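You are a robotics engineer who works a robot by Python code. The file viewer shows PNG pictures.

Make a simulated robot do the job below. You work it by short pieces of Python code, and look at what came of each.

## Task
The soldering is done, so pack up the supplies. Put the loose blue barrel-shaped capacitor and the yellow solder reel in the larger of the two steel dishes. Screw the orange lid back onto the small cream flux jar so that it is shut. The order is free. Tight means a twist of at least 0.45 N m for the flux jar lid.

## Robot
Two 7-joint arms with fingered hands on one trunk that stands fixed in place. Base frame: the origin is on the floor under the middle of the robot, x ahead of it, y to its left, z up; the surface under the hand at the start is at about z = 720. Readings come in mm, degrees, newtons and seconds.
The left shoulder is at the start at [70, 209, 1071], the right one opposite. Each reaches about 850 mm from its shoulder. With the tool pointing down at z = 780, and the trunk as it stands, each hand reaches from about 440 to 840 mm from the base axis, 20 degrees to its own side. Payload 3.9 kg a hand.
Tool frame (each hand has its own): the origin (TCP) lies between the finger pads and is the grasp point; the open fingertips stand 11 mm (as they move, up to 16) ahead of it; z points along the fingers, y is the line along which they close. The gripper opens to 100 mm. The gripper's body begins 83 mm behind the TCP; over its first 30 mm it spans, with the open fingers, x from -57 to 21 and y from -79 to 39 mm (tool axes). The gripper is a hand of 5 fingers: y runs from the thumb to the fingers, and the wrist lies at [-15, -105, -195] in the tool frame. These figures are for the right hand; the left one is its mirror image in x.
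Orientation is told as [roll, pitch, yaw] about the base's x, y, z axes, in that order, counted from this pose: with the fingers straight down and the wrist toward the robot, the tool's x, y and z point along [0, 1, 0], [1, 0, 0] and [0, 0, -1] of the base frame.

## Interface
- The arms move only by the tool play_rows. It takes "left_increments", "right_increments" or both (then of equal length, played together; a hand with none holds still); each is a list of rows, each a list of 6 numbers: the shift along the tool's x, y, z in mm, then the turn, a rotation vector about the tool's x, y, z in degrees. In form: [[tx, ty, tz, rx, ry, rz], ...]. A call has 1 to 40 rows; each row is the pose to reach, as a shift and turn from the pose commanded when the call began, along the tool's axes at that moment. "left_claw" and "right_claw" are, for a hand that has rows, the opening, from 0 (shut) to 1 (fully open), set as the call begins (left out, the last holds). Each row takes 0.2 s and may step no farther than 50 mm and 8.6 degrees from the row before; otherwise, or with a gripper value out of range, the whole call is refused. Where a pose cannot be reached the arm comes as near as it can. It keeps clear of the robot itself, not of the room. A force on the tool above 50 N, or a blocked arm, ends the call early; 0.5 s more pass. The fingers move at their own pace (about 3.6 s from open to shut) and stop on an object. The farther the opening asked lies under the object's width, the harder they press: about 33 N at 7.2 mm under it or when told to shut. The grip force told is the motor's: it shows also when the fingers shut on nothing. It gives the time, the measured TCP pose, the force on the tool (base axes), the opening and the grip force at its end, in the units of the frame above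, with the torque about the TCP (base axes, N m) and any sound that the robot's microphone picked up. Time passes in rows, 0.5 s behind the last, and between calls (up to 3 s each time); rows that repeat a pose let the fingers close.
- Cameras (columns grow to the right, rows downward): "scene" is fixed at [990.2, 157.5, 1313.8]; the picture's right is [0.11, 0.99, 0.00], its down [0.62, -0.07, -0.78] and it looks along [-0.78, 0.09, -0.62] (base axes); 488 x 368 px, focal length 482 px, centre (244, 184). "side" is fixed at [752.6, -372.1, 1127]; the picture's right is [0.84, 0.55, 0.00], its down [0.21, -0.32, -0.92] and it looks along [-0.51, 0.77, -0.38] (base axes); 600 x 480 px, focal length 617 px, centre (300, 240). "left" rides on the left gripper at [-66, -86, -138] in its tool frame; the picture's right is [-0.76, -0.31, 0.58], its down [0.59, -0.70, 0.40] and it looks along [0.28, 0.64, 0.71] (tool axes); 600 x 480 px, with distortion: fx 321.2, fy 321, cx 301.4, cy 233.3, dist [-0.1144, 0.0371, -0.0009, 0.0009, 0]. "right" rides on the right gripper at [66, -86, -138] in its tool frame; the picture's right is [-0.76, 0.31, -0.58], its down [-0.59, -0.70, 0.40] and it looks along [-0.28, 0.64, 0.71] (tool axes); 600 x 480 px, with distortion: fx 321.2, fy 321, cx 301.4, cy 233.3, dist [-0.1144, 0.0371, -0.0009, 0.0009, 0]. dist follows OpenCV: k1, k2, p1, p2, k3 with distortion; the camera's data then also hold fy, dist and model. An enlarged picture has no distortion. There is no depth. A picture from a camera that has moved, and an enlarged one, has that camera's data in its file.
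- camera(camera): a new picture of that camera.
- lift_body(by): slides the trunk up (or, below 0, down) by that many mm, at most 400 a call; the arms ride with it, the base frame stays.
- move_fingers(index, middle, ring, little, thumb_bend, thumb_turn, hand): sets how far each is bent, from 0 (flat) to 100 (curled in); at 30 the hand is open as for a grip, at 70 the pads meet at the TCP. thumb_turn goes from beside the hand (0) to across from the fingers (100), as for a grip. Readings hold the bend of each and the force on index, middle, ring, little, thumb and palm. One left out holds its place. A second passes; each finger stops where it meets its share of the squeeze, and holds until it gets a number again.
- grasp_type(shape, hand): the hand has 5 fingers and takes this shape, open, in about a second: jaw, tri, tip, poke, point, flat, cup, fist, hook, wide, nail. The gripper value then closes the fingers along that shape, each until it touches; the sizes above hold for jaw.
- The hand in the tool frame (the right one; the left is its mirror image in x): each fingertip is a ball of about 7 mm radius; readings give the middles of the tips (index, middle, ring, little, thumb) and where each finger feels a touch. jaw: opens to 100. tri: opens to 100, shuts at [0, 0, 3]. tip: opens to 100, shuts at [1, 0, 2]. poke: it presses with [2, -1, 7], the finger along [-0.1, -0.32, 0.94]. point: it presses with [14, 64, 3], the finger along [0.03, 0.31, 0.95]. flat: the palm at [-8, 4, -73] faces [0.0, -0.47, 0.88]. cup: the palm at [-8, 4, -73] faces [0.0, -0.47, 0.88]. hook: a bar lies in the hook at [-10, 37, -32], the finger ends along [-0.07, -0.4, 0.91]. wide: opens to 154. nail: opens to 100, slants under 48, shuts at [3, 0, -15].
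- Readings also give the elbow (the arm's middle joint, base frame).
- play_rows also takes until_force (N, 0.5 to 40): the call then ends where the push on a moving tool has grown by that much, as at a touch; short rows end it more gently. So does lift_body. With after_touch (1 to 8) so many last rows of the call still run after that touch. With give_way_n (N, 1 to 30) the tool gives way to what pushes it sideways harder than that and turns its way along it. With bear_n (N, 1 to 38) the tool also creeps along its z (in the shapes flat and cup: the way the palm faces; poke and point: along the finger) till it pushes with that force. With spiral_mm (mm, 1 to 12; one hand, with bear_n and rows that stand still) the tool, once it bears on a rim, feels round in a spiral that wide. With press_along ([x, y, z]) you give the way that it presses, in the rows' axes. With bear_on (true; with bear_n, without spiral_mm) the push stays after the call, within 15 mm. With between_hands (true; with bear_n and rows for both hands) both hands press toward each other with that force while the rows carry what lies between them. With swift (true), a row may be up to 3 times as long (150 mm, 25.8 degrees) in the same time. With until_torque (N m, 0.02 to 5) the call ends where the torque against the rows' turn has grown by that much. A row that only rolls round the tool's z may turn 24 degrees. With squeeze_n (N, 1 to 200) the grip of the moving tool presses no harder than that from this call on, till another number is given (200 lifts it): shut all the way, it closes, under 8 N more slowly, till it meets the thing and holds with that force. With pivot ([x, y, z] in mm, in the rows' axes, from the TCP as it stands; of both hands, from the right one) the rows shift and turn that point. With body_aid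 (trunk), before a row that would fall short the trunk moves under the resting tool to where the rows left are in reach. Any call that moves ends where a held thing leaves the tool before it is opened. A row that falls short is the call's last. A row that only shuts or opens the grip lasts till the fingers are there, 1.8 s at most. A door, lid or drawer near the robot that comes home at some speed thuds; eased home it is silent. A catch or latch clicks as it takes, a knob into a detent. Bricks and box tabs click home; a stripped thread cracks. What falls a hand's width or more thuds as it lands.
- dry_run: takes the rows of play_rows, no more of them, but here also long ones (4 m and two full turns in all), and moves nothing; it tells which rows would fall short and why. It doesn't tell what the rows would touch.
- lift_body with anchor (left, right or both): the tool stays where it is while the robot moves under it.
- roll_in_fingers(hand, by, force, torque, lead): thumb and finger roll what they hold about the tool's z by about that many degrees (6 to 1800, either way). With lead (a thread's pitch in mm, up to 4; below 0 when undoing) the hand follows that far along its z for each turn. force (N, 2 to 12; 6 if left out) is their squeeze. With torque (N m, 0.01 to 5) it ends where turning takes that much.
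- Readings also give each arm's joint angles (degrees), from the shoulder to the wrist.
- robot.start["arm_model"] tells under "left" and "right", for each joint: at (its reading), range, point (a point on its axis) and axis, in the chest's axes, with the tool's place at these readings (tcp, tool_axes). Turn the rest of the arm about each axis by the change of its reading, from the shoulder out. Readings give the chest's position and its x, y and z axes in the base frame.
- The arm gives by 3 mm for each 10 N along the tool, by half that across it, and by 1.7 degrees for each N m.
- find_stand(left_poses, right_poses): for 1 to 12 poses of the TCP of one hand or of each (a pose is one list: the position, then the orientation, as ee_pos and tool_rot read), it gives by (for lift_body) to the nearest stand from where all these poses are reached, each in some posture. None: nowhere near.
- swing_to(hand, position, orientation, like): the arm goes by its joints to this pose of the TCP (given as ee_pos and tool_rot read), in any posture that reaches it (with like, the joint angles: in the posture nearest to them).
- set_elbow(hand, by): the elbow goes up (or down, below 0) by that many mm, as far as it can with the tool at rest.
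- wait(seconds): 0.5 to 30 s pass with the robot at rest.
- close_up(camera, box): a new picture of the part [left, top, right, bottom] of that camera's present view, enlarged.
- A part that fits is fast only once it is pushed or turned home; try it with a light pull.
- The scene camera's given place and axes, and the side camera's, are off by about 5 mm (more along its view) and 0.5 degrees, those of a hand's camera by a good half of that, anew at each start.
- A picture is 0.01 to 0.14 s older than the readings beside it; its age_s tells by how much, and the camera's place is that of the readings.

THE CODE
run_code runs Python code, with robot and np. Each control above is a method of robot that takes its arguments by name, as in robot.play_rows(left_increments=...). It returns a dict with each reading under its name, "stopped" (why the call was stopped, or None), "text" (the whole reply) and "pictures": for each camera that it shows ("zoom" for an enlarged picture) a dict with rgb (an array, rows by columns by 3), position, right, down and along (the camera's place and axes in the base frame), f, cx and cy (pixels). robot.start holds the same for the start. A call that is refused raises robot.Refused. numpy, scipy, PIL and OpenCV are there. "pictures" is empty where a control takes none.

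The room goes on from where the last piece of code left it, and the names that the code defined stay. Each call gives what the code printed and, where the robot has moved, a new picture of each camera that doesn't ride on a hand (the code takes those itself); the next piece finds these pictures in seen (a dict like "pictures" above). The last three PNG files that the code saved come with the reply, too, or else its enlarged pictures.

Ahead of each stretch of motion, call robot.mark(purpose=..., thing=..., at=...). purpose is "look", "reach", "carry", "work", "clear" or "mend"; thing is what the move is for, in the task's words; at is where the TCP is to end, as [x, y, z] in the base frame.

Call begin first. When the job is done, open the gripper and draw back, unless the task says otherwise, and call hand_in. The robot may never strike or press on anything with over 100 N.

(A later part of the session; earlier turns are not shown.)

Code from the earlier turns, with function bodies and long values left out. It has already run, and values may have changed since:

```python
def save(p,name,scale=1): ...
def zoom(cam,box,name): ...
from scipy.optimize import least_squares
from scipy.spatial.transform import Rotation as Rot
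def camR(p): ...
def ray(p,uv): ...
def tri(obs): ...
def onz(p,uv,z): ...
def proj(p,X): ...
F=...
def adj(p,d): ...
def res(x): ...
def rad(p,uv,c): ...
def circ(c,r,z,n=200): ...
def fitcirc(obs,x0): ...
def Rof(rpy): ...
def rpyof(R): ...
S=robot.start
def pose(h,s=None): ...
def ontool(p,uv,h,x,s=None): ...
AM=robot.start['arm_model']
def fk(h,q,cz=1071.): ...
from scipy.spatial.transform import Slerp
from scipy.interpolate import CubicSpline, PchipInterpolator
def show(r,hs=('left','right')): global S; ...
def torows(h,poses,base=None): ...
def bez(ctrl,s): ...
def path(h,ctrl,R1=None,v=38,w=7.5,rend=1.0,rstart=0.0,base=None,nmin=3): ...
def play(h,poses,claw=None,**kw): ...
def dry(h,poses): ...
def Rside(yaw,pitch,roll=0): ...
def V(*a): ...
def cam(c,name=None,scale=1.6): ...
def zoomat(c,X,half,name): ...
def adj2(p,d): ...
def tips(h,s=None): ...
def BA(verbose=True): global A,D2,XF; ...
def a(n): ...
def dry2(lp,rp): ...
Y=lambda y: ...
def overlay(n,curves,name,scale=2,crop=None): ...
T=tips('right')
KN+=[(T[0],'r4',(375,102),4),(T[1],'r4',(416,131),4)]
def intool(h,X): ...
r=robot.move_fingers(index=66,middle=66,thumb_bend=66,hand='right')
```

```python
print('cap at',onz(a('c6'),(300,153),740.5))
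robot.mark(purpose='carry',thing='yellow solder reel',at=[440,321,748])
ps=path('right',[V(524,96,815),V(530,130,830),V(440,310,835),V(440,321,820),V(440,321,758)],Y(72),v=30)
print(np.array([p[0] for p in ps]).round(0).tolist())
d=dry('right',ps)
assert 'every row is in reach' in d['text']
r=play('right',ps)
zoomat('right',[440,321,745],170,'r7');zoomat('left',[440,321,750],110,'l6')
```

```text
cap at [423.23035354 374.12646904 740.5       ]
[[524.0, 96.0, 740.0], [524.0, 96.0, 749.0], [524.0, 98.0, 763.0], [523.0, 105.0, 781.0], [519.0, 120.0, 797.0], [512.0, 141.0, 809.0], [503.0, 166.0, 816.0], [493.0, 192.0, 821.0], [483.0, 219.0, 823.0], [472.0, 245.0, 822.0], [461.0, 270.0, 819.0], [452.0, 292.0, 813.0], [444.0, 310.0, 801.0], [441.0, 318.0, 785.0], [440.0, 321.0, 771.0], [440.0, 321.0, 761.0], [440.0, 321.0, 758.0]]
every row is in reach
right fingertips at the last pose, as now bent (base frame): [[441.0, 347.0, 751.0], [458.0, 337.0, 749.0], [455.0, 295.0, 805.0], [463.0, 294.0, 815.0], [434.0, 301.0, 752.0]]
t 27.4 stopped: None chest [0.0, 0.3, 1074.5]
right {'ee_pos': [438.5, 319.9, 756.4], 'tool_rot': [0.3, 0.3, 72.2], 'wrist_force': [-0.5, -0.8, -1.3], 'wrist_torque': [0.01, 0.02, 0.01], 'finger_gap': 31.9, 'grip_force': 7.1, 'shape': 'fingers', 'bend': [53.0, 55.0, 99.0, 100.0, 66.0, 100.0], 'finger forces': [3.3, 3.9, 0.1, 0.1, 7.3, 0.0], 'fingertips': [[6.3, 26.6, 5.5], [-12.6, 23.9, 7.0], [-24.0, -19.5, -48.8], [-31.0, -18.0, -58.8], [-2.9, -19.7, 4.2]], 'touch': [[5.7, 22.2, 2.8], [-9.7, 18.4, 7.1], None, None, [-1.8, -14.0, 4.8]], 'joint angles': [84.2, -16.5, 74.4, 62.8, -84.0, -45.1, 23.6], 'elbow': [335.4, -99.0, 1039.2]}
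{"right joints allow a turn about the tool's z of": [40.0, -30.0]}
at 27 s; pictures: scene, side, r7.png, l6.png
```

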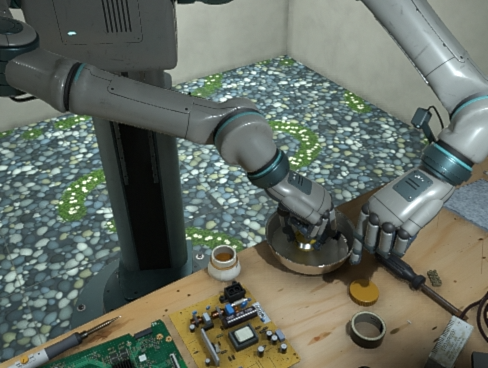

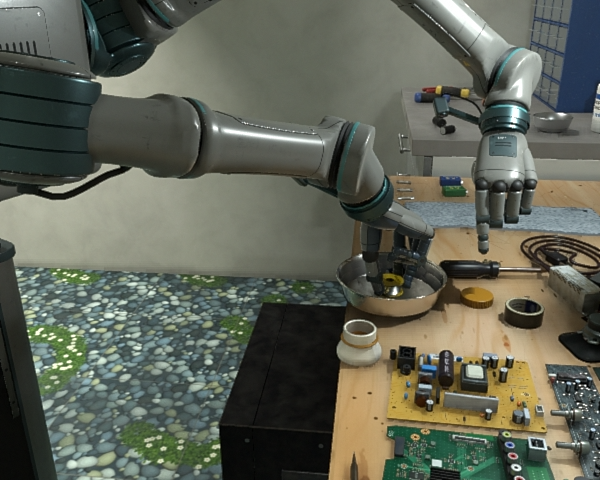

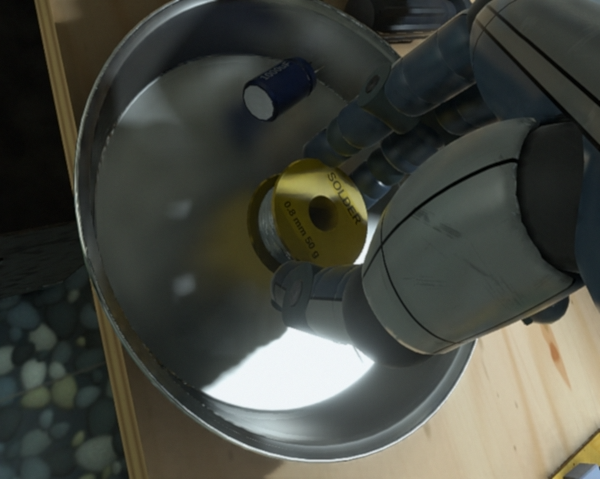

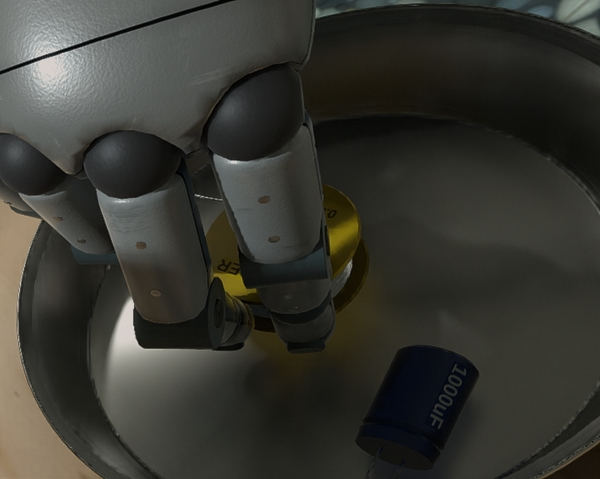

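```python
r=robot.play_rows(right_increments=[[0,0,z,0,0,0] for z in [3,5.5,7.5,9,10.5,12,13.5]],until_force=2.5);show(r,('right',))
if r['stopped']:
    robot.mark(purpose='clear',thing='yellow solder reel',at=[438,320,800])
    r=robot.play_rows(right_increments=[[0]*6],right_claw=0.56);show(r,('right',))
zoomat('right',[440,321,745],170,'r7');zoomat('side',[440,321,750],70,'s11')
```

```text
t 28.9 stopped: stopped in row 5 (right hand): the force on the tool changed by as much as was asked; the commanded pose now lies on the row's line, as far along as the tool got chest [0.1, 0.1, 1070.2]
right {'ee_pos': [438.0, 320.5, 751.8], 'tool_rot': [0.2, 0.2, 72.3], 'wrist_force': [0.8, 0.6, 0.9], 'wrist_torque': [-0.04, 0.0, 0.0], 'finger_gap': 31.9, 'grip_force': 7.7, 'shape': 'fingers', 'bend': [53.0, 55.0, 99.0, 100.0, 66.0, 100.0], 'finger forces': [3.4, 4.2, 0.0, 0.1, 7.5, 0.0], 'fingertips': [[6.3, 26.6, 5.5], [-12.6, 23.9, 7.0], [-24.0, -19.5, -48.8], [-31.0, -18.0, -58.8], [-2.9, -19.7, 4.2]], 'touch': [[6.5, 21.6, 3.2], [-10.5, 18.6, 6.7], None, None, [-2.0, -14.3, 5.1]], 'joint angles': [83.6, -16.5, 74.6, 62.6, -84.6, -45.2, 23.5], 'elbow': [336.3, -98.4, 1032.7]}
{"right joints allow a turn about the tool's z of": [40.0, -20.0], 'stopped in row 5 (right hand)': "the force on the tool changed by as much as was asked; the commanded pose now lies on the row's line, as far along as the tool got"}
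t 30.2 stopped: None chest [0.3, 0.2, 1070.2]
right {'ee_pos': [438.0, 320.5, 751.4], 'tool_rot': [0.2, 0.2, 72.3], 'wrist_force': [-0.9, -0.4, -0.1], 'mean force': [-0.03, 0.04, 0.41], 'wrist_torque': [-0.01, -0.03, 0.0], 'finger_gap': 58.2, 'grip_force': 0.0, 'shape': 'tri', 'bend': [47.0, 47.0, 94.0, 97.0, 46.0, 100.0], 'finger forces': [0.0, 0.0, 0.0, 0.1, 0.0, 0.1], 'fingertips': [[9.0, 35.4, 4.0], [-9.3, 36.0, 4.2], [-24.5, -17.5, -42.0], [-33.6, -17.6, -51.4], [0.2, -37.5, 3.6]], 'joint angles': [83.5, -16.6, 74.6, 62.6, -84.6, -45.2, 23.4], 'elbow': [336.3, -98.4, 1032.7]}
{"right joints allow a turn about the tool's z of": [40.0, -20.0]}
at 30 s; pictures: scene, side, r7.png, s11.png
```

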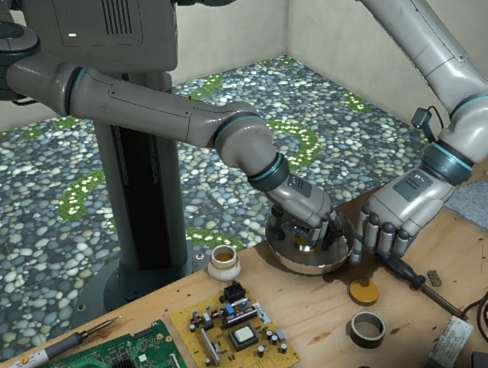

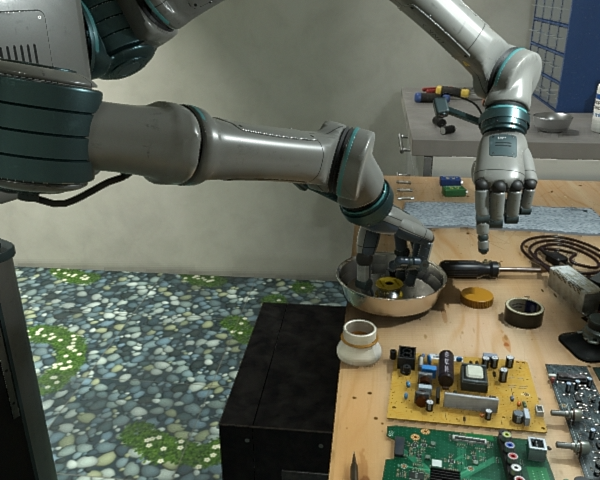

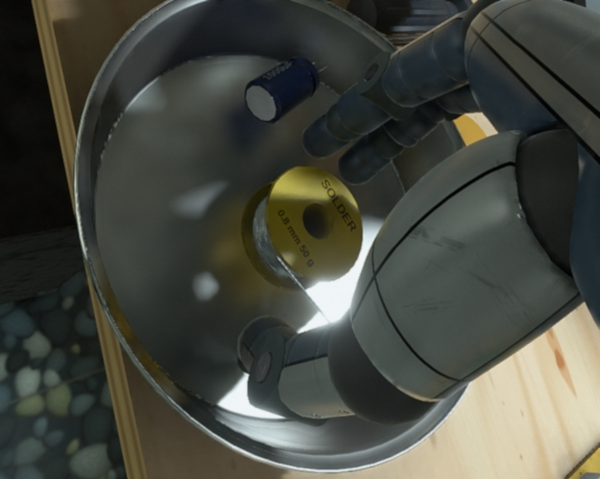

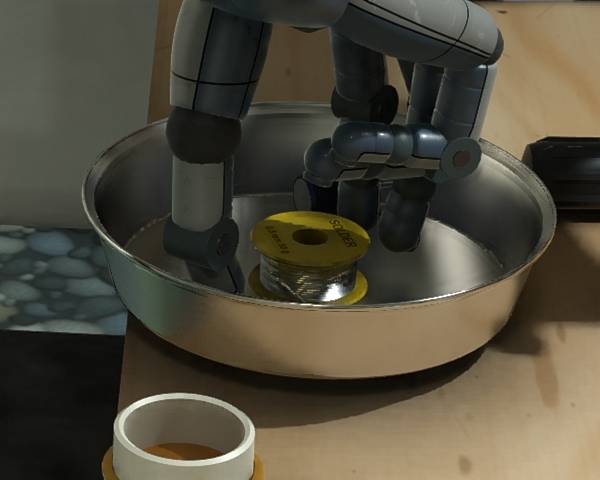

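```python
def seg(p,q,r0,r1=None,n=8):
    r1=r0 if r1 is None else r1
    return [np.r_[np.array(p)+(np.array(q)-np.array(p))*s,r0+(r1-r0)*s] for s in np.linspace(0,1,n)]
def handmodel(h,shape,gap):
    g=gap/2+7;B={}
    def finger(xm,xt,mid=False):
        pip=(0.5*(xm+xt),(22+g*0.36) if not mid else (27+g*0.5),-35 if not mid else -37)
        dip=(xt,0.35*pip[1]+0.65*g+1,-11)
        return seg((xm,29,-77),pip,10,9.5)+seg(pip,dip,9,8)+seg(dip,(xt,g,3.8),8,7)
    B['index']=finger(11,0 if shape=='tip' else 8)
    B['middle']=finger(-11,-9,True) if shape=='tri' else seg((-11,32,-78),(-11,32,-30),10,9.5)+seg((-11,32,-30),(-9,-11,-31),9,7.5)
    B['ring']=seg((-30,27,-78),(-28,27,-31),10,9.5)+seg((-28,27,-31),(-24,-16,-38),9,7.5)
    B['little']=seg((-47,17,-77),(-44,20,-42),10,9.5)+seg((-44,20,-42),(-34,-14,-44),9,7.5)
    ip=(0,-(20+g*0.7),-17);mcp=(0,-(33+g*0.25),-48)
    B['thumb']=seg((0,-30,-90),mcp,17,12)+seg(mcp,ip,10,9.5)+seg(ip,(0,-g,3),9,7)
    B['palm']=sum([seg((x,20,-83),(x*0.6-6,-60,-132),15,22) for x in(8,-10,-28,-43)],[])
    B['wrist']=seg((-15,-66,-143),(-15,-105,-195),42,50)
    B['cam']=seg((20,-75,-152),(68,-92,-146),8,8)+[np.array([68,-92,-146,24.])]
    out={}
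    for k,v in B.items():
        v=np.array(v)
        if h=='left':v[:,0]*=-1
        out[k]=v
    return out
def place(M,t,R):return {k:np.c_[v[:,:3]@R.T+t,v[:,3]] for k,v in M.items()}
jar=XF['jar'][:2].copy();TZ=721.4
e0=onz(a('s1'),(196,240),TZ)[:2];e1=onz(a('s1'),(220,20),TZ)[:2];ev=(e1-e0)/np.linalg.norm(e1-e0);eu=np.array([ev[1],-ev[0]])
print('edge dist',(jar-e0)@eu,np.degrees(np.arctan2(eu[1],eu[0])))
def cyl(Pn,c,r,top):
    dr=np.linalg.norm(Pn[:,:2]-c,axis=1)-r;dz=Pn[:,2]-top
    return np.where((dr>0)&(dz>0),np.hypot(dr,dz),np.maximum(dr,dz))-Pn[:,3]
def tab(Pn):
    du=-(Pn[:,:2]-e0)@eu;dz=Pn[:,2]-TZ
    return np.where((du>0)&(dz>0),np.hypot(du,dz),np.maximum(du,dz))-Pn[:,3]
OB={'table':tab,'dish':lambda p:cyl(p,V(437.5,331.5),76,763),'jar':lambda p:np.minimum(cyl(p,jar,26.3,732),cyl(p,jar,21,759)),'sock':lambda p:np.minimum(cyl(p,V(522.9,197.3),17,739),cyl(p,V(505,197),5,739)),'tape':lambda p:cyl(p,V(607.7,377.7),27,742.3),'driver':lambda p:np.min([cyl(p,V(469,449)+s*V(65,39),13,748) for s in np.linspace(0,1,8)],axis=0)}
def clear(M,t,R):
    W=place(M,t,R);return {o:min((round(float(f(v).min()),1),k) for k,v in W.items()) for o,f in OB.items()}
def hh(W1,W2):
    return min((round(float((np.linalg.norm(u[:,None,:3]-v[None,:,:3],axis=2)-u[:,None,3]-v[None,:,3]).min()),1),k,l) for k,u in W1.items() for l,v in W2.items())
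MR=handmodel('right','tip',50);ML=handmodel('left','tri',41)
for yaw,pitch in [(30,10),(38,10),(38,15),(38,20),(45,20),(45,25),(52,30)]:
    R=Rside(yaw,pitch);t=np.r_[jar,730.5]-R[:,2]*2
    print(yaw,pitch,{k:v for k,v in clear(MR,t,R).items() if k in('table','sock','dish')})
    print('   ',[(ps,hh(place(MR,t,R),place(ML,np.r_[jar,759.5],Y(ps)))[0]) for ps in range(60,-151,-30)])
    rp=[(V(438,320,820),pose('right')[1]),(t-R[:,2]*70+V(0,0,30),R),(t,R)]
    dry2([pose('left')],rp)
```

```text
edge dist 20.57932430912494 26.498045938334165
30 10 {'table': (1.8, 'index'), 'dish': (32.0, 'thumb'), 'sock': (29.1, 'index')}
    [(60, 10.5), (30, 15.5), (0, 16.5), (-30, 12.3), (-60, 8.6), (-90, 7.0), (-120, 6.6), (-150, 12.5)]
['right hand would fall short: row 2, 3 (row 2: joint 5, 7 at its end (1 is at the shoulder); short by 91.0 mm and 74.0 degrees; another posture of the arm reaches the last pose; with body_aid the robot looks for a place from which the rows are in reach)']
38 10 {'table': (-2.6, 'middle'), 'dish': (36.3, 'thumb'), 'sock': (24.7, 'index')}
    [(60, 12.5), (30, 15.5), (0, 16.7), (-30, 11.4), (-60, 7.5), (-90, 7.9), (-120, 7.3), (-150, 14.7)]
['right hand would fall short: row 2, 3 (row 2: joint 5 at its end (1 is at the shoulder); short by 111.0 mm and 83.0 degrees; another posture of the arm reaches the last pose; with body_aid the robot looks for a place from which the rows are in reach)']
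38 15 {'table': (-0.4, 'middle'), 'dish': (36.3, 'thumb'), 'sock': (24.7, 'index')}
    [(60, 10.7), (30, 12.7), (0, 15.1), (-30, 11.0), (-60, 5.6), (-90, 6.1), (-120, 5.3), (-150, 11.8)]
['right hand would fall short: row 2, 3 (row 2: joint 5, 7 at its end (1 is at the shoulder); short by 81.0 mm and 60.0 degrees; another posture of the arm reaches the last pose; with body_aid the robot looks for a place from which the rows are in reach)']
38 20 {'table': (1.5, 'index'), 'dish': (36.3, 'thumb'), 'sock': (24.8, 'index')}
    [(60, 8.8), (30, 9.8), (0, 12.4), (-30, 10.2), (-60, 3.7), (-90, 4.2), (-120, 3.3), (-150, 8.9)]
['right hand would fall short: row 2, 3 (row 2: joint 5, 7 at its end (1 is at the shoulder); short by 65.0 mm and 48.0 degrees; another posture of the arm reaches the last pose; with body_aid the robot looks for a place from which the rows are in reach)']
45 20 {'table': (-0.2, 'ring'), 'dish': (38.6, 'thumb'), 'sock': (20.9, 'index')}
    [(60, 10.1), (30, 10.0), (0, 12.1), (-30, 9.1), (-60, 2.8), (-90, 3.2), (-120, 4.5), (-150, 8.6)]
['right hand would fall short: row 2, 3 (row 2: joint 5, 7 at its end (1 is at the shoulder); short by 69.0 mm and 48.0 degrees; another posture of the arm reaches the last pose; with body_aid the robot looks for a place from which the rows are in reach)']
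45 25 {'table': (0.9, 'ring'), 'dish': (38.6, 'thumb'), 'sock': (20.9, 'index')}
    [(60, 7.2), (30, 7.1), (0, 10.5), (-30, 7.8), (-60, 0.8), (-90, 1.1), (-120, 3.1), (-150, 5.7)]
['right hand would fall short: row 2, 3 (row 2: joint 5, 7 at its end (1 is at the shoulder); short by 50.0 mm and 35.0 degrees; another posture of the arm reaches the last pose; with body_aid the robot looks for a place from which the rows are in reach)']
52 30 {'table': (-3.1, 'ring'), 'dish': (41.4, 'thumb'), 'sock': (17.1, 'index')}
    [(60, 4.1), (30, 4.4), (0, 7.8), (-30, -2.4), (-60, -1.3), (-90, -1.6), (-120, 2.8), (-150, 2.9)]
['right hand would fall short: row 2, 3 (row 2: joint 5, 7 at its end (1 is at the shoulder); short by 29.0 mm and 19.0 degrees; another posture of the arm reaches the last pose; with body_aid the robot looks for a place from which the rows are in reach)']
at 30 s; pictures: scene, side
```

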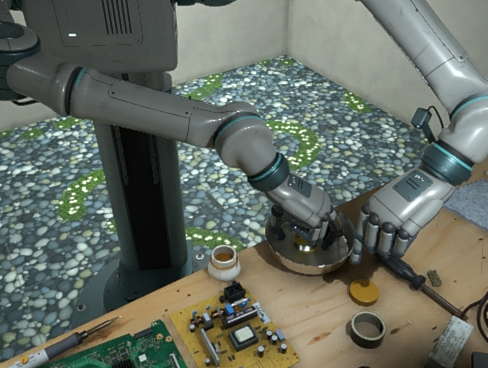

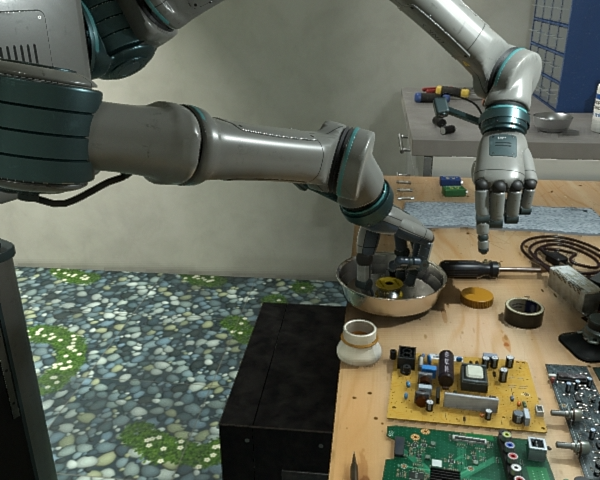

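```python
def ik(h,t,R,q0,cz=1071.,w=0.02,elb=None):
    rg=np.array(AM[h]['range'])
    def f(q):
        tt,RR,pts=fk(h,q,cz)
        r=np.r_[tt-t,Rot.from_matrix(RR.T@R).as_rotvec(degrees=True)*3,w*(q-q0)]
        if elb is not None:r=np.r_[r,0.02*(pts[3]-elb)]
        return r
    s=least_squares(f,np.clip(q0,rg[:,0]+4.1,rg[:,1]-4.1),bounds=(rg[:,0]+4,rg[:,1]-4));return s.x,np.linalg.norm(s.fun[:6])
RH=Rside(36,18);tH=np.r_[jar,730.5]-RH[:,2]*2
for q0 in [[60,-10,60,90,0,80,-60],[60,-10,60,90,150,-80,120],[90,0,90,90,-20,80,-30],[40,-18,30,90,0,80,-60]]:
    q,e=ik('right',tH,RH,np.array(q0,float));print(q.round(0),round(e,2),fk('right',q)[2][[3,5]].round(0).tolist())
qc=np.array(S['right_joint angles'])
qu,e=ik('right',V(436,318,815),pose('right')[1],qc);print(qu.round(0),e)
```

```text
[ 71. -15.  53.  84. -38. 126. -18.] 0.01 [[322.0, -113.0, 965.0], [250.0, 159.0, 777.0]]
[-14. -19. 133.  87. 103. -57. 168.] 7.02 [[23.0, -94.0, 809.0], [253.0, 153.0, 785.0]]
[ 70. -14.  53.  84. -39. 126. -18.] 0.01 [[322.0, -115.0, 962.0], [250.0, 159.0, 777.0]]
[ 74. -17.  50.  84. -33. 125. -14.] 0.01 [[323.0, -104.0, 977.0], [250.0, 159.0, 777.0]]
[ 90. -14.  79.  68. -80. -51.  27.] 0.0018088134946161552
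at 30 s; pictures: none, as the robot has not moved
```

```python
zh=np.array([np.cos(np.radians(36)),np.sin(np.radians(36)),0])
tP=tH-zh*58+V(0,0,14)
qp,e=ik('right',tP,RH,np.array([71,-15,53,84,-38,126,-18.]));print(qp.round(0),e,fk('right',qp)[2][[3,5]].round(0))
MRo=handmodel('right','tri',60)
for s in np.linspace(0,1,11):
    q=qu+(qp-qu)*s;t,R,pts=fk('right',q);print(round(s,1),t.round(0),rpyof(R).round(0),pts[5].round(0),min(clear(MRo,t,R).values()))
ps=[(V(437,319,790),pose('right')[1])]+[fk('right',qu+(qp-qu)*s)[:2] for s in np.linspace(0,1,30)]+[(tH,RH)]
dry('right',ps)
```

```text
[ 78. -16.  48.  98. -39. 140. -18.] 0.0037916963024867568 [[ 332. -110.  997.]
 [ 203.  125.  791.]]
0.0 [436. 318. 815.] [ 0.  0. 72.] [ 419.  214. 1010.] (41.0, 'middle')
0.1 [386. 363. 820.] [ 13. -11.  73.] [400. 214. 984.] (40.0, 'thumb')
0.2 [348. 396. 837.] [ 26. -21.  68.] [380. 212. 958.] (60.1, 'thumb')
0.3 [328. 416. 860.] [ 41. -28.  57.] [359. 208. 932.] (92.7, 'little')
0.4 [327. 422. 880.] [ 56. -31.  42.] [338. 202. 908.] (100.1, 'little')
0.5 [342. 415. 891.] [ 70. -29.  25.] [316. 194. 884.] (93.4, 'wrist')
0.6 [368. 392. 887.] [ 80. -24.   8.] [294. 184. 862.] (80.0, 'palm')
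0.7 [397. 353. 867.] [ 84. -16.  -7.] [271. 172. 842.] (59.0, 'palm')
0.8 [420. 299. 833.] [ 84.  -9. -22.] [249. 158. 823.] (25.8, 'little')
0.9 [429. 231. 790.] [ 79.  -3. -38.] [226. 142. 806.] (10.6, 'ring')
1.0 [419. 152. 745.] [ 72.   0. -54.] [203. 125. 791.] (27.5, 'middle')
every row is in reach
right fingertips at the last pose, as now bent (base frame): [[492.0, 161.0, 737.0], [488.0, 157.0, 720.0], [417.0, 172.0, 720.0], [408.0, 165.0, 714.0], [447.0, 217.0, 729.0]]
at 30 s; pictures: scene, side
```

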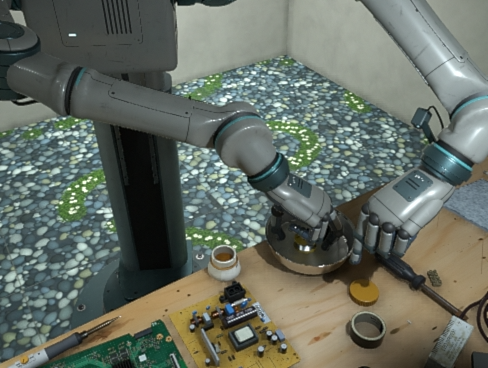

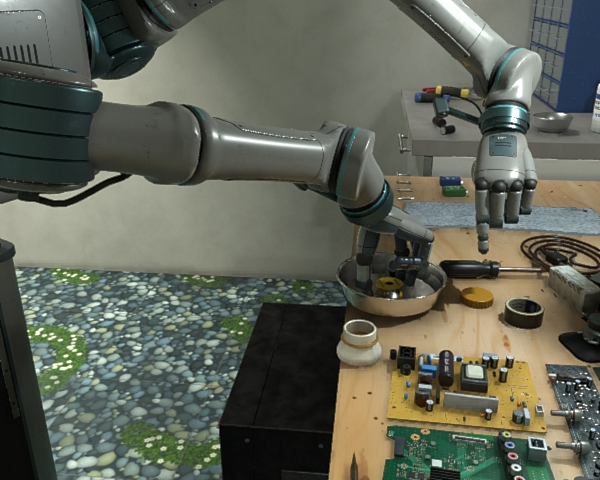

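```python
tP=tH-zh*52+V(0,0,14)
qp,e=ik('right',tP,RH,qp)
t0,Rc=pose('right');ctrl=[t0,V(438,320,850),V(400,300,860),V(385,170,810),tP]
ss=np.linspace(0,1,300);pts=np.array([bez(ctrl,s) for s in ss]);L=np.r_[0,np.cumsum(np.linalg.norm(np.diff(pts,axis=0),axis=1))]
at=lambda l:np.array([np.interp(l,L,pts[:,k]) for k in range(3)])
l0=42;N=14
qa,_=ik('right',at(l0),Rc,qc)
tg=[at(l0+(L[-1]-l0)*i/N) for i in range(N+1)]
rg=np.array(AM['right']['range'])
Q=[qa]
for i in range(1,N):
    ql=qa+(qp-qa)*i/N
    wq=np.array([1,2,1,.6,1.5,1.5,1.5])
    s=least_squares(lambda q:np.r_[fk('right',q)[0]-tg[i],0.25*wq*(q-ql)],ql,bounds=(rg[:,0]+6,rg[:,1]-6));Q.append(s.x)
Q.append(qp);Q=np.array(Q)
for q in Q:
    t,R,p_=fk('right',q);print(q.round(0),t.round(0),rpyof(R).round(0),p_[5].round(0),min(clear(MRo,t,R).values()))
cs=CubicSpline(np.arange(N+1),Q)
dense=[(at(l),Rc) for l in np.linspace(0,l0,30)[:-1]]+[fk('right',cs(s))[:2] for s in np.linspace(0,N,200)]
def resample(dense,v=32,w=7.8,ramp=2.5):
    c=[0]
    for (t1,R1),(t2,R2) in zip(dense,dense[1:]):
        c.append(c[-1]+max(np.linalg.norm(t2-t1)/v,np.degrees(Rot.from_matrix(R1.T@R2).magnitude())/w,1e-6))
    c=np.array(c);n=int(np.ceil(c[-1]+ramp))
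    tt=np.linspace(0,n,n*20+1);vel=np.minimum(1,np.minimum(tt,n-tt)/ramp);u=np.r_[0,np.cumsum((vel[1:]+vel[:-1])/2)];u=np.clip(u/u[-1]*c[-1],0,c[-1])[20::20]
    sl=Slerp(c,Rot.from_matrix([R for _,R in dense]));Pn=np.array([t for t,_ in dense])
    return [(np.array([np.interp(x,c,Pn[:,k]) for k in range(3)]),sl(x).as_matrix()) for x in u]
psR=resample(dense);print(len(psR))
dry('right',psR+[(tH,RH)])
rp=psR[1::2]+[(tP,RH),(tH,RH)]
for y0,y1 in [(30,-130),(0,-130),(-20,-150)]:
    lp=[pose('left')]*len(rp)+[(V(540,394,733),Y(-70)),(V(540,394,800),Y(-70)),(np.r_[jar,800],Y(y0))]+[(np.r_[jar,762],Y(y)) for y in np.linspace(y0,y1,9)]
    print(len(rp));dry2(lp,rp)
```

```text
[ 88. -14.  77.  68. -82. -49.  27.] [435. 318. 793.] [ 0.  0. 72.] [418. 213. 988.] (19.1, 'middle')
[ 94. -11.  73.  74. -79. -38.  23.] [431. 314. 808.] [ 1. -5. 75.] [418. 193. 994.] (32.5, 'thumb')
[101.  -8.  67.  80. -76. -26.  20.] [426. 306. 822.] [ 3. -9. 76.] [416. 169. 996.] (42.5, 'thumb')
[106.  -5.  61.  86. -73. -13.  17.] [420. 294. 830.] [  5. -14.  76.] [414. 142. 991.] (47.8, 'thumb')
[111.  -4.  55.  92. -70.   1.  14.] [414. 279. 832.] [  9. -19.  73.] [411. 111. 978.] (49.4, 'thumb')
[114.  -3.  49.  98. -67.  16.  11.] [409. 263. 830.] [ 16. -24.  67.] [405.  80. 956.] (51.2, 'thumb')
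[115.  -2.  43. 103. -64.  32.   8.] [406. 248. 826.] [ 25. -28.  57.] [393.  51. 928.] (54.6, 'thumb')
[113.  -3.  39. 107. -61.  48.   5.] [404. 233. 820.] [ 36. -30.  43.] [372.  27. 896.] (59.3, 'thumb')
[110.  -3.  36. 111. -57.  64.   2.] [403. 219. 812.] [ 49. -29.  27.] [342.  12. 865.] (48.6, 'little')
[105.  -4.  35. 113. -53.  79.  -2.] [403. 205. 804.] [ 59. -25.  11.] [308.   7. 840.] (36.2, 'little')
[100.  -5.  36. 114. -50.  94.  -5.] [404. 191. 794.] [ 66. -19.  -3.] [273.  14. 822.] (31.3, 'middle')
[ 95.  -7.  39. 114. -46. 107.  -8.] [407. 179. 783.] [ 70. -13. -16.] [244.  31. 811.] (18.0, 'middle')
[ 89.  -9.  42. 111. -43. 119. -11.] [411. 169. 771.] [ 72.  -8. -29.] [222.  57. 803.] (16.0, 'middle')
[ 83. -12.  45. 105. -41. 130. -15.] [417. 160. 759.] [ 72.  -3. -42.] [210.  90. 797.] (23.4, 'index')
[ 78. -15.  48.  97. -39. 139. -19.] [424. 155. 745.] [ 72.  -0. -54.] [208. 129. 791.] (22.2, 'middle')
24
every row is in reach
right fingertips at the last pose, as now bent (base frame): [[492.0, 161.0, 737.0], [488.0, 157.0, 720.0], [417.0, 172.0, 720.0], [408.0, 165.0, 714.0], [447.0, 217.0, 729.0]]
14
["left hand would fall short: row 17 (row 17: the arm would meet the robot's body; short by 53.0 mm and 24.0 degrees; another posture of the arm reaches the last pose; with body_aid the robot looks for a place from which the rows are in reach)"]
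14
['every row is in reach']
14
['every row is in reach']
at 30 s; pictures: scene, side
```

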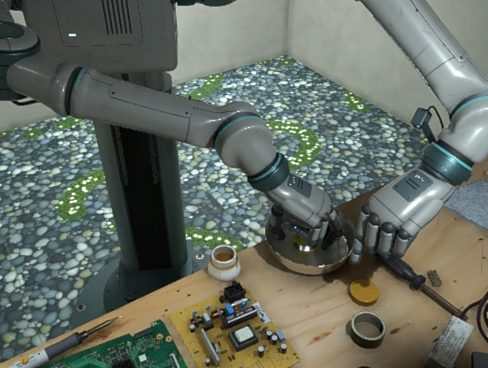

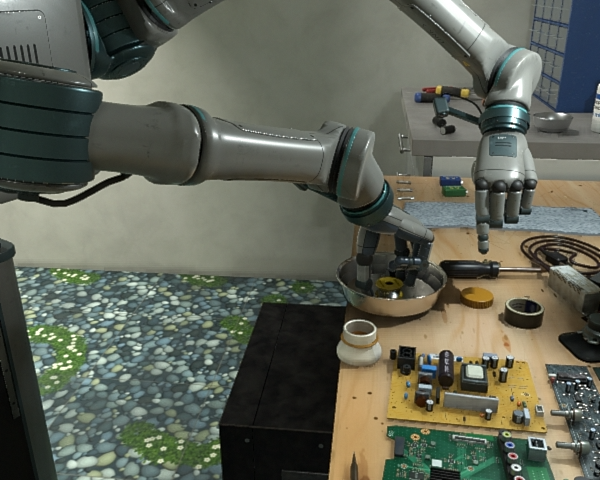

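```python
robot.mark(purpose='reach',thing='flux jar',at=[float(v) for v in tH.round(0)])
r=play('right',psR)
t,R=pose('right');print('err',(t-tP).round(1),np.degrees(Rot.from_matrix(R.T@RH).magnitude()))
if r['stopped'] is None and np.linalg.norm(t-tP)<6:
    show(robot.grasp_type(shape='tip',hand='right'),('right',))
zoomat('right',np.r_[jar,740],150,'r8');zoomat('side',[445,170,740],80,'s12');zoomat('scene',[445,170,740],60,'c9')
```

```text
t 36.0 stopped: None chest [0.3, 0.1, 1070.7]
right {'ee_pos': [423.0, 155.5, 743.3], 'tool_rot': [72.3, 0.1, -54.3], 'wrist_force': [0.5, 0.4, 0.2], 'wrist_torque': [0.02, 0.0, -0.02], 'finger_gap': 56.5, 'grip_force': 0.0, 'shape': 'tri', 'bend': [48.0, 47.0, 94.0, 96.0, 47.0, 100.0], 'finger forces': [0.0, 0.1, 0.1, 0.0, 0.1, 0.0], 'fingertips': [[9.0, 35.4, 4.0], [-9.3, 36.0, 4.2], [-24.0, -16.7, -40.6], [-33.0, -16.6, -48.8], [0.3, -36.2, 3.5]], 'joint angles': [72.5, -11.5, 51.8, 96.7, -48.9, 141.7, -26.0], 'elbow': [330.6, -126.2, 966.5]}
{"right joints allow a turn about the tool's z of": [270.0, -20.0]}
err [-0.9  0.3 -1.8] 0.43606975167199286
t 36.9 stopped: None chest [0.3, 0.2, 1070.7]
right {'ee_pos': [423.2, 155.4, 743.6], 'tool_rot': [72.3, 0.0, -54.3], 'wrist_force': [0.6, -0.1, 0.5], 'wrist_torque': [0.01, -0.01, 0.0], 'finger_gap': 99.4, 'grip_force': 0.1, 'shape': 'tip', 'bend': [30.0, 87.0, 94.0, 96.0, 29.0, 98.0], 'finger forces': [0.0, 0.1, 0.0, 0.0, 0.0, 0.0], 'fingertips': [[0.8, 54.9, -1.5], [-9.1, -8.5, -26.4], [-24.0, -16.7, -40.6], [-33.0, -16.6, -48.8], [-0.3, -57.9, 3.0]], 'joint angles': [72.6, -11.4, 51.8, 96.8, -48.8, 141.7, -26.0], 'elbow': [332.4, -129.9, 971.6]}
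at 37 s; pictures: scene, side, r8.png, s12.png, c9.png
```

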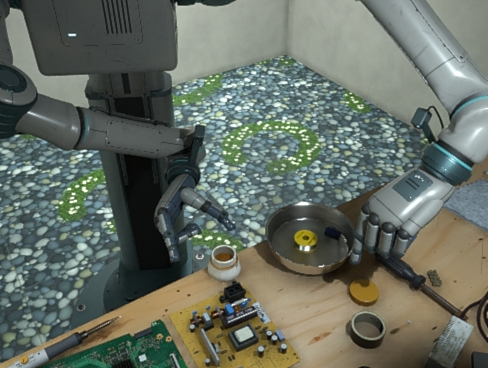

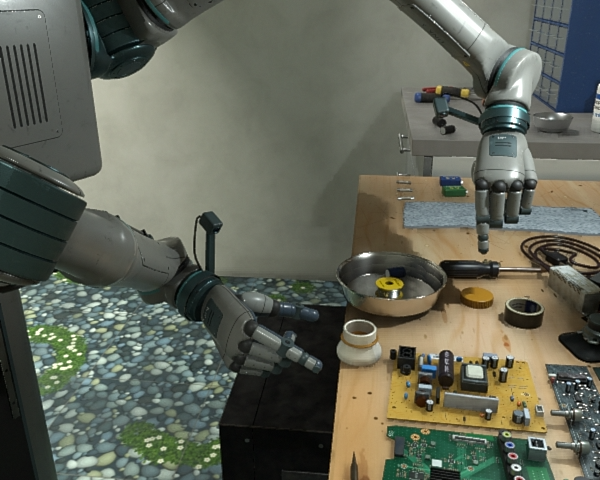

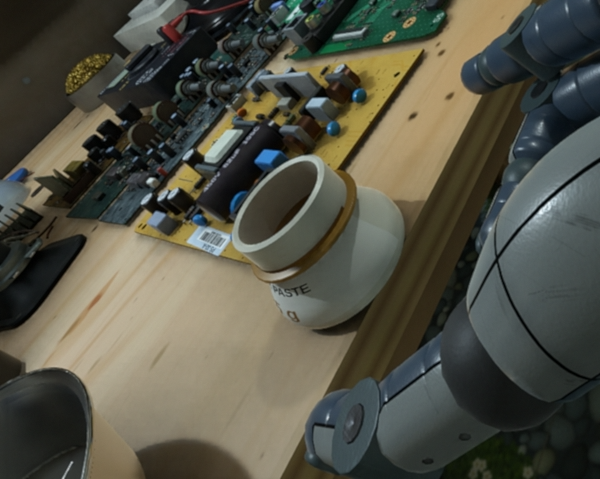

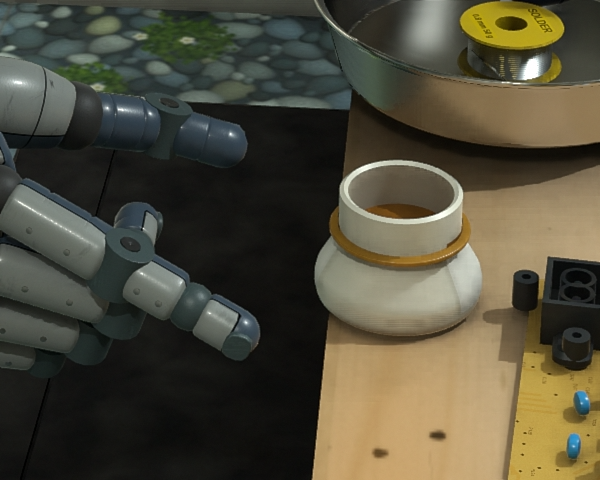

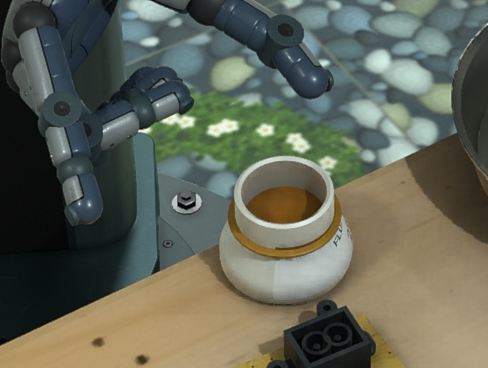

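```python
T=tips('right')
KN=[k for k in KN if k[1]!='r4']
F['k2']['r8']=(412,116);F['k3']['r8']=(449,96);F['k2']['s12']=(437,435);F['k3']['s12']=(380,453);F['k3'].pop('c1')
F['jar']['r8']=(282,200)
KN+=[(T[0],'s12',(240,334),2),(T[4],'s12',(226,145),2),(T[0],'c9',(84,205),2),(T[4],'c9',(312,80),2),(T[0],'r8',(480,76),3)]
BA()
print('mid PIP',intool('right',tri([(a('s12'),(121,318)),(a('c9'),(85,135))])[0]),'mid DIP',ontool(a('c9'),(145,103),'right',-9),'index PIP',intool('right',tri([(a('s12'),(130,244)),(a('c9'),(62,108))])[0]))
jar=XF['jar'][:2].copy()
cv=[circ(jar,19.1,XF['jar'][2],90),circ(jar,21.8,746,90),circ(jar,26.3,729,90)]
overlay('r8',cv,'o1.png',1.8)
```

```text
{'s': array([ 2.33, -1.89, -4.8 , -0.06, -0.36,  0.16]), 'c': array([ 1.03,  0.05,  2.  , -0.07,  0.09, -0.33]), 'r': array([-1.94, -0.12,  4.5 , -0.14,  0.17, -0.06]), 'l': array([ 0.4 ,  0.52, -0.15,  0.07,  0.07, -0.15])} 19.567004540108467
{'reel': array([522. ,  95. , 737.1]), 'jar': array([467. , 186.9, 757.3]), 'lid': array([539.6, 394.3, 732. ]), 'tape': array([607.6, 377.7, 741.1]), 'knot': array([607.6, 306.8, 720.3]), 'lead1': array([562.1, 277.6, 728.4]), 'lead2': array([567.5, 280.2, 729. ]), 'hole': array([544.8, 116.1, 723.5]), 'sock': array([522.6, 197.5, 737.5]), 'bc1': array([601.2, 237.2, 737. ]), 'bc2': array([609.4, 243.2, 736.8]), 'k2': array([512. , 129. , 719.9]), 'k3': array([502.1, 112.6, 719.7])}
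[ 0.3 -0.1 -0.4  0.3  0.2  0.8  0.1 -1.  -0.5 -0.1 -0.3  0.4  0.2  0.9
 -1.4  0.4 -0.6  0.5 -0.2 -0.2  0.4 -0.1 -1.1 -0.3  0.1 -0.5 -0.4  0.1
 -0.2 -0.3  0.9 -0.1 -0.5  0.4  0.3 -0.3  0.5  0.6 -0.1 -0.9  0.7  0.1
  0.8  0.6  0.5 -0.2 -0.7  0.2  0.1  0.1  0.4 -0.3  0.1  0.7 -0.6 -0.5
  0.3 -0.6 -0.3  0.2  0.3 -0.  -0.2 -0.   0.   0.3 -0.  -0.4  0.9  0.
  0.2 -0.8  0.3  0.3 -0.9  0.1 -0.4  0.1  1.  -0.  -0.5  0.2  0.1  0.2
  0.2 -0.   0.1 -0.1  0.  -0.3 -0.2  0.7  0.3 -0.1  0.2 -0.4  0.6 -0.
  0.2 -0.5 -0.1  0.4  0.1 -0.2  0.3  0.1 -0.8  0.2 -0.2 -0.5 -0.1  0.5
  0.  -1.   0.2 -0.5 -1.8 -1.  -0.1  0.3  0.6 -0.2  0.   0.4  0.3 -0. ]
mid PIP [-16.3  31.7 -32. ] mid DIP [ -9.    3.4 -30.4] index PIP [ 13.5  42.8 -36.9]
at 37 s; pictures: o1.png
```

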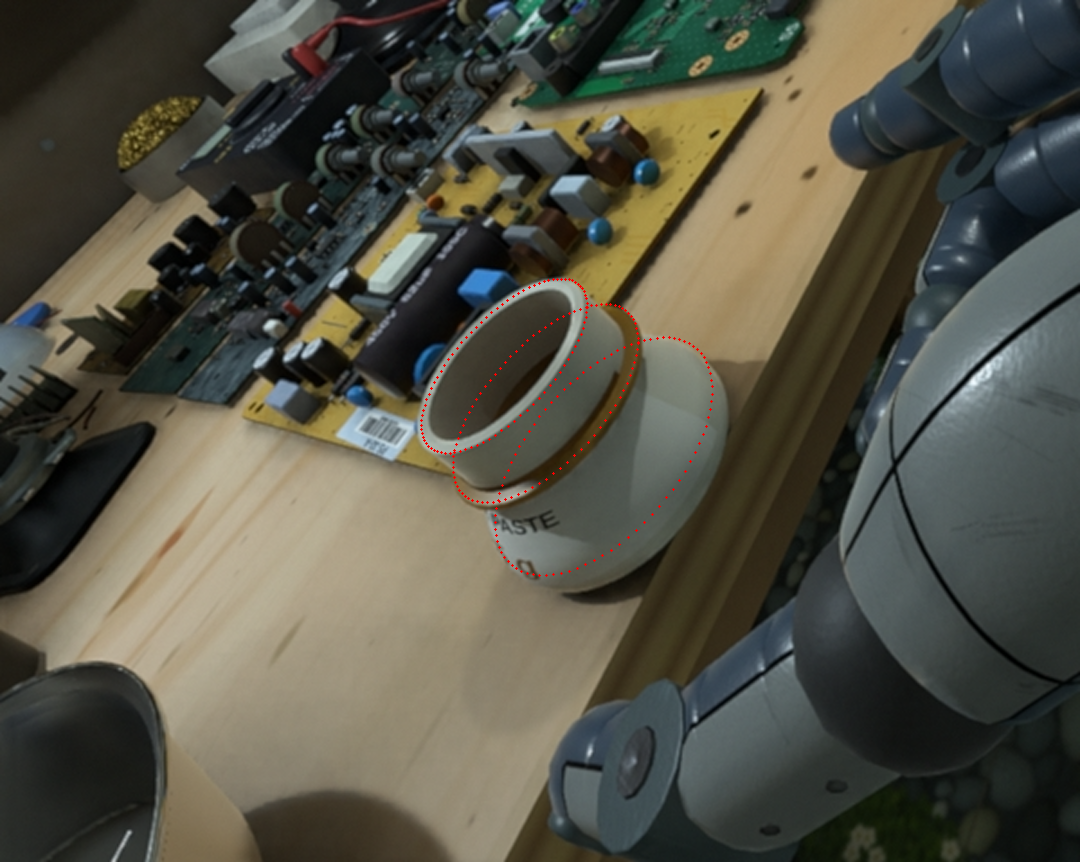

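```python
TZ=720.0
e0=onz(a('s1'),(196,240),TZ)[:2];e1=onz(a('s1'),(220,20),TZ)[:2];ev=(e1-e0)/np.linalg.norm(e1-e0);eu=np.array([ev[1],-ev[0]])
print('edge dist',(jar-e0)@eu,(jar-onz(a('r8'),(590/1.8,700/1.8),TZ)[:2])@eu)
RH=Rside(35,20);zh=V(np.cos(np.radians(35)),np.sin(np.radians(35)),0)
tH=np.r_[jar,728.8]+zh*1.5-RH[:,2]*3.3
print(tH,clear(MR,tH,RH))
r=play('right',path('right',[tH-zh*25+V(0,0,2),tH-zh*9+V(0,0,1)],RH,v=12),claw=0.68)
print(tips('right').round(1))
zoomat('right',np.r_[jar,735],130,'r9');zoomat('side',[458,180,735],55,'s13');zoomat('scene',[455,180,735],45,'c10')
```

```text
edge dist 20.69469724712695 21.838451424201303
[465.68183736 185.98973425 729.92866647] {'table': (1.6, 'index'), 'dish': (34.8, 'thumb'), 'jar': (-1.3, 'thumb'), 'sock': (26.5, 'index'), 'tape': (193.7, 'thumb'), 'driver': (216.0, 'thumb')}
t 38.6 stopped: None chest [0.3, 0.2, 1070.7]
right {'ee_pos': [458.9, 181.5, 732.6], 'tool_rot': [70.1, -0.2, -54.6], 'wrist_force': [-0.4, -0.3, 0.5], 'wrist_torque': [-0.01, -0.02, 0.02], 'finger_gap': 59.5, 'grip_force': 0.0, 'shape': 'tip', 'bend': [43.0, 91.0, 93.0, 96.0, 43.0, 100.0], 'finger forces': [0.1, 0.0, 0.0, 0.0, 0.0, 0.1], 'fingertips': [[-0.3, 41.2, 3.8], [-9.2, -11.6, -32.1], [-24.6, -16.2, -41.0], [-33.0, -16.6, -48.8], [-0.4, -41.7, 3.7]], 'joint angles': [67.5, -11.4, 57.1, 86.4, -43.7, 128.4, -24.8], 'elbow': [319.5, -126.8, 949.7]}
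{"right joints allow a turn about the tool's z of": [260.0, -50.0]}
[[485.6 149.9 731.2]
 [425.  171.7 734.8]
 [411.3 167.5 723.4]
 [402.8 161.9 718.1]
 [437.5 217.4 730.8]]
at 42 s; pictures: scene, side, r9.png, s13.png, c10.png
```

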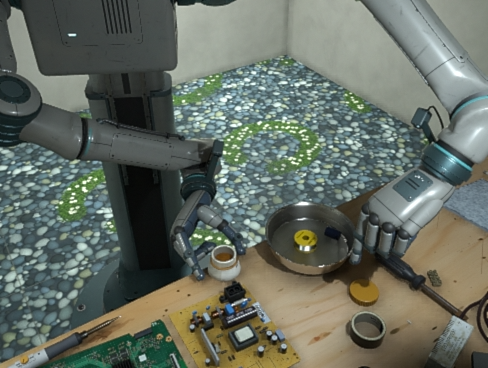

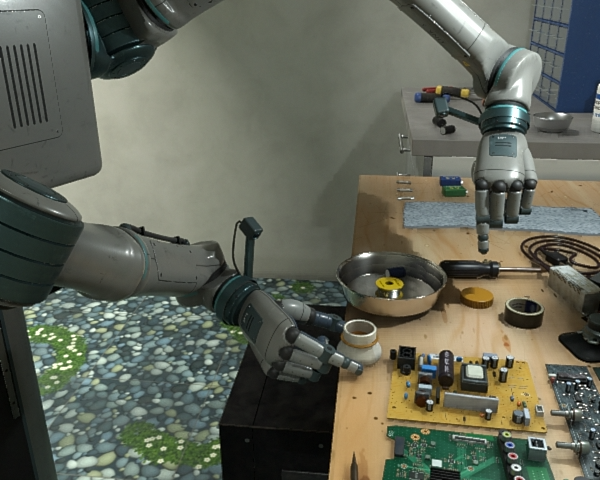

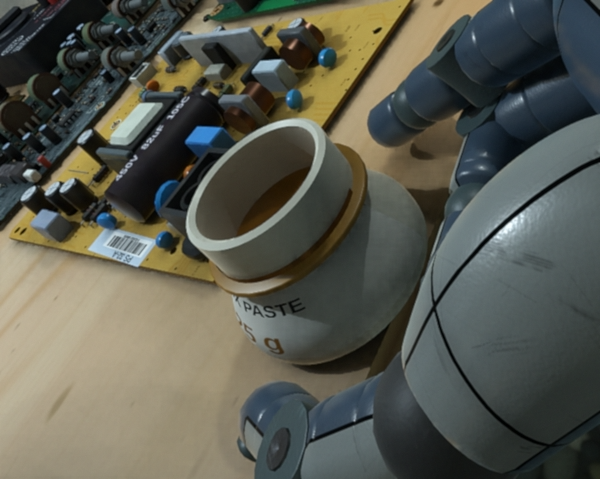

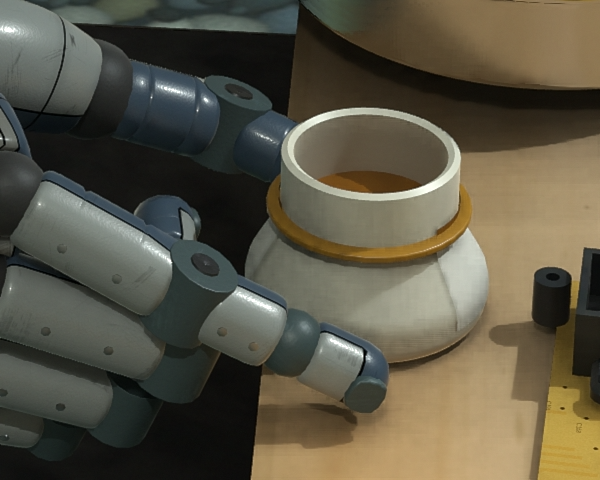

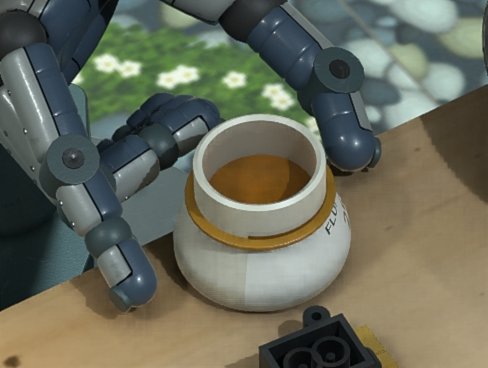

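```python
r=play('right',path('right',[tH+zh*0.3+V(0,0,-0.2)],RH,v=6))
print(tips('right').round(1),intool('right',np.r_[jar,728]))
if r['stopped'] is None:
    r=robot.play_rows(right_increments=[[0]*6],right_claw=0.0,squeeze_n=30);show(r,('right',))
print(tips('right').round(1))
zoomat('right',np.r_[jar,735],130,'r10');zoomat('side',[458,180,735],55,'s14');zoomat('scene',[455,180,735],45,'c11')
```

```text
t 45.1 stopped: None chest [0.2, 0.1, 1070.7]
right {'ee_pos': [466.4, 186.1, 728.6], 'tool_rot': [69.6, 0.1, -55.2], 'wrist_force': [0.0, -0.6, 1.6], 'wrist_torque': [0.06, 0.02, 0.01], 'finger_gap': 59.4, 'grip_force': 0.0, 'shape': 'tip', 'bend': [43.0, 91.0, 93.0, 96.0, 43.0, 100.0], 'finger forces': [0.0, 0.0, 0.1, 0.1, 0.8, 0.0], 'fingertips': [[-0.3, 41.2, 3.8], [-9.2, -11.6, -32.1], [-24.6, -16.2, -41.0], [-33.0, -16.6, -48.8], [1.3, -41.7, 3.4]], 'touch': [None, None, None, None, [-4.8, -43.9, 10.7]], 'joint angles': [66.4, -11.9, 58.0, 84.1, -42.7, 126.4, -24.4], 'elbow': [316.4, -124.4, 943.9]}
{"right joints allow a turn about the tool's z of": [260.0, -50.0]}
[[492.8 154.2 726.9]
 [432.4 176.6 731.2]
 [418.5 172.6 719.9]
 [409.9 167.1 714.7]
 [445.6 222.4 728.7]] [-0.2 -0.3  1.1]
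t 47.1 stopped: None chest [-0.0, 0.1, 1070.7]
right {'ee_pos': [465.7, 186.6, 728.6], 'tool_rot': [69.8, 0.2, -55.1], 'wrist_force': [0.1, 0.6, 2.6], 'mean force': [-0.05, 0.23, 1.63], 'wrist_torque': [0.0, 0.0, 0.02], 'finger_gap': 31.1, 'grip_force': 30.3, 'shape': 'tip', 'bend': [56.0, 96.0, 97.0, 100.0, 55.0, 100.0], 'finger forces': [28.3, 0.0, 0.0, 0.0, 28.4, 0.0], 'fingertips': [[0.7, 21.3, 3.7], [-8.6, -14.2, -40.0], [-23.0, -18.3, -47.2], [-30.7, -18.1, -57.5], [0.2, -33.1, 3.0]], 'touch': [[-0.3, 18.7, 4.5], None, None, None, [-0.1, -29.3, 3.7]], 'joint angles': [66.5, -11.9, 58.0, 84.2, -42.8, 126.5, -24.5], 'elbow': [319.3, -125.0, 945.9]}
{"right joints allow a turn about the tool's z of": [260.0, -50.0]}
[[480.9 171.3 727.9]
 [424.4 175.1 734.4]
 [412.4 171.7 723.4]
 [402.4 164.5 719.7]
 [449.1 215.4 727.9]]
at 47 s; pictures: scene, side, r10.png, s14.png, c11.png
```

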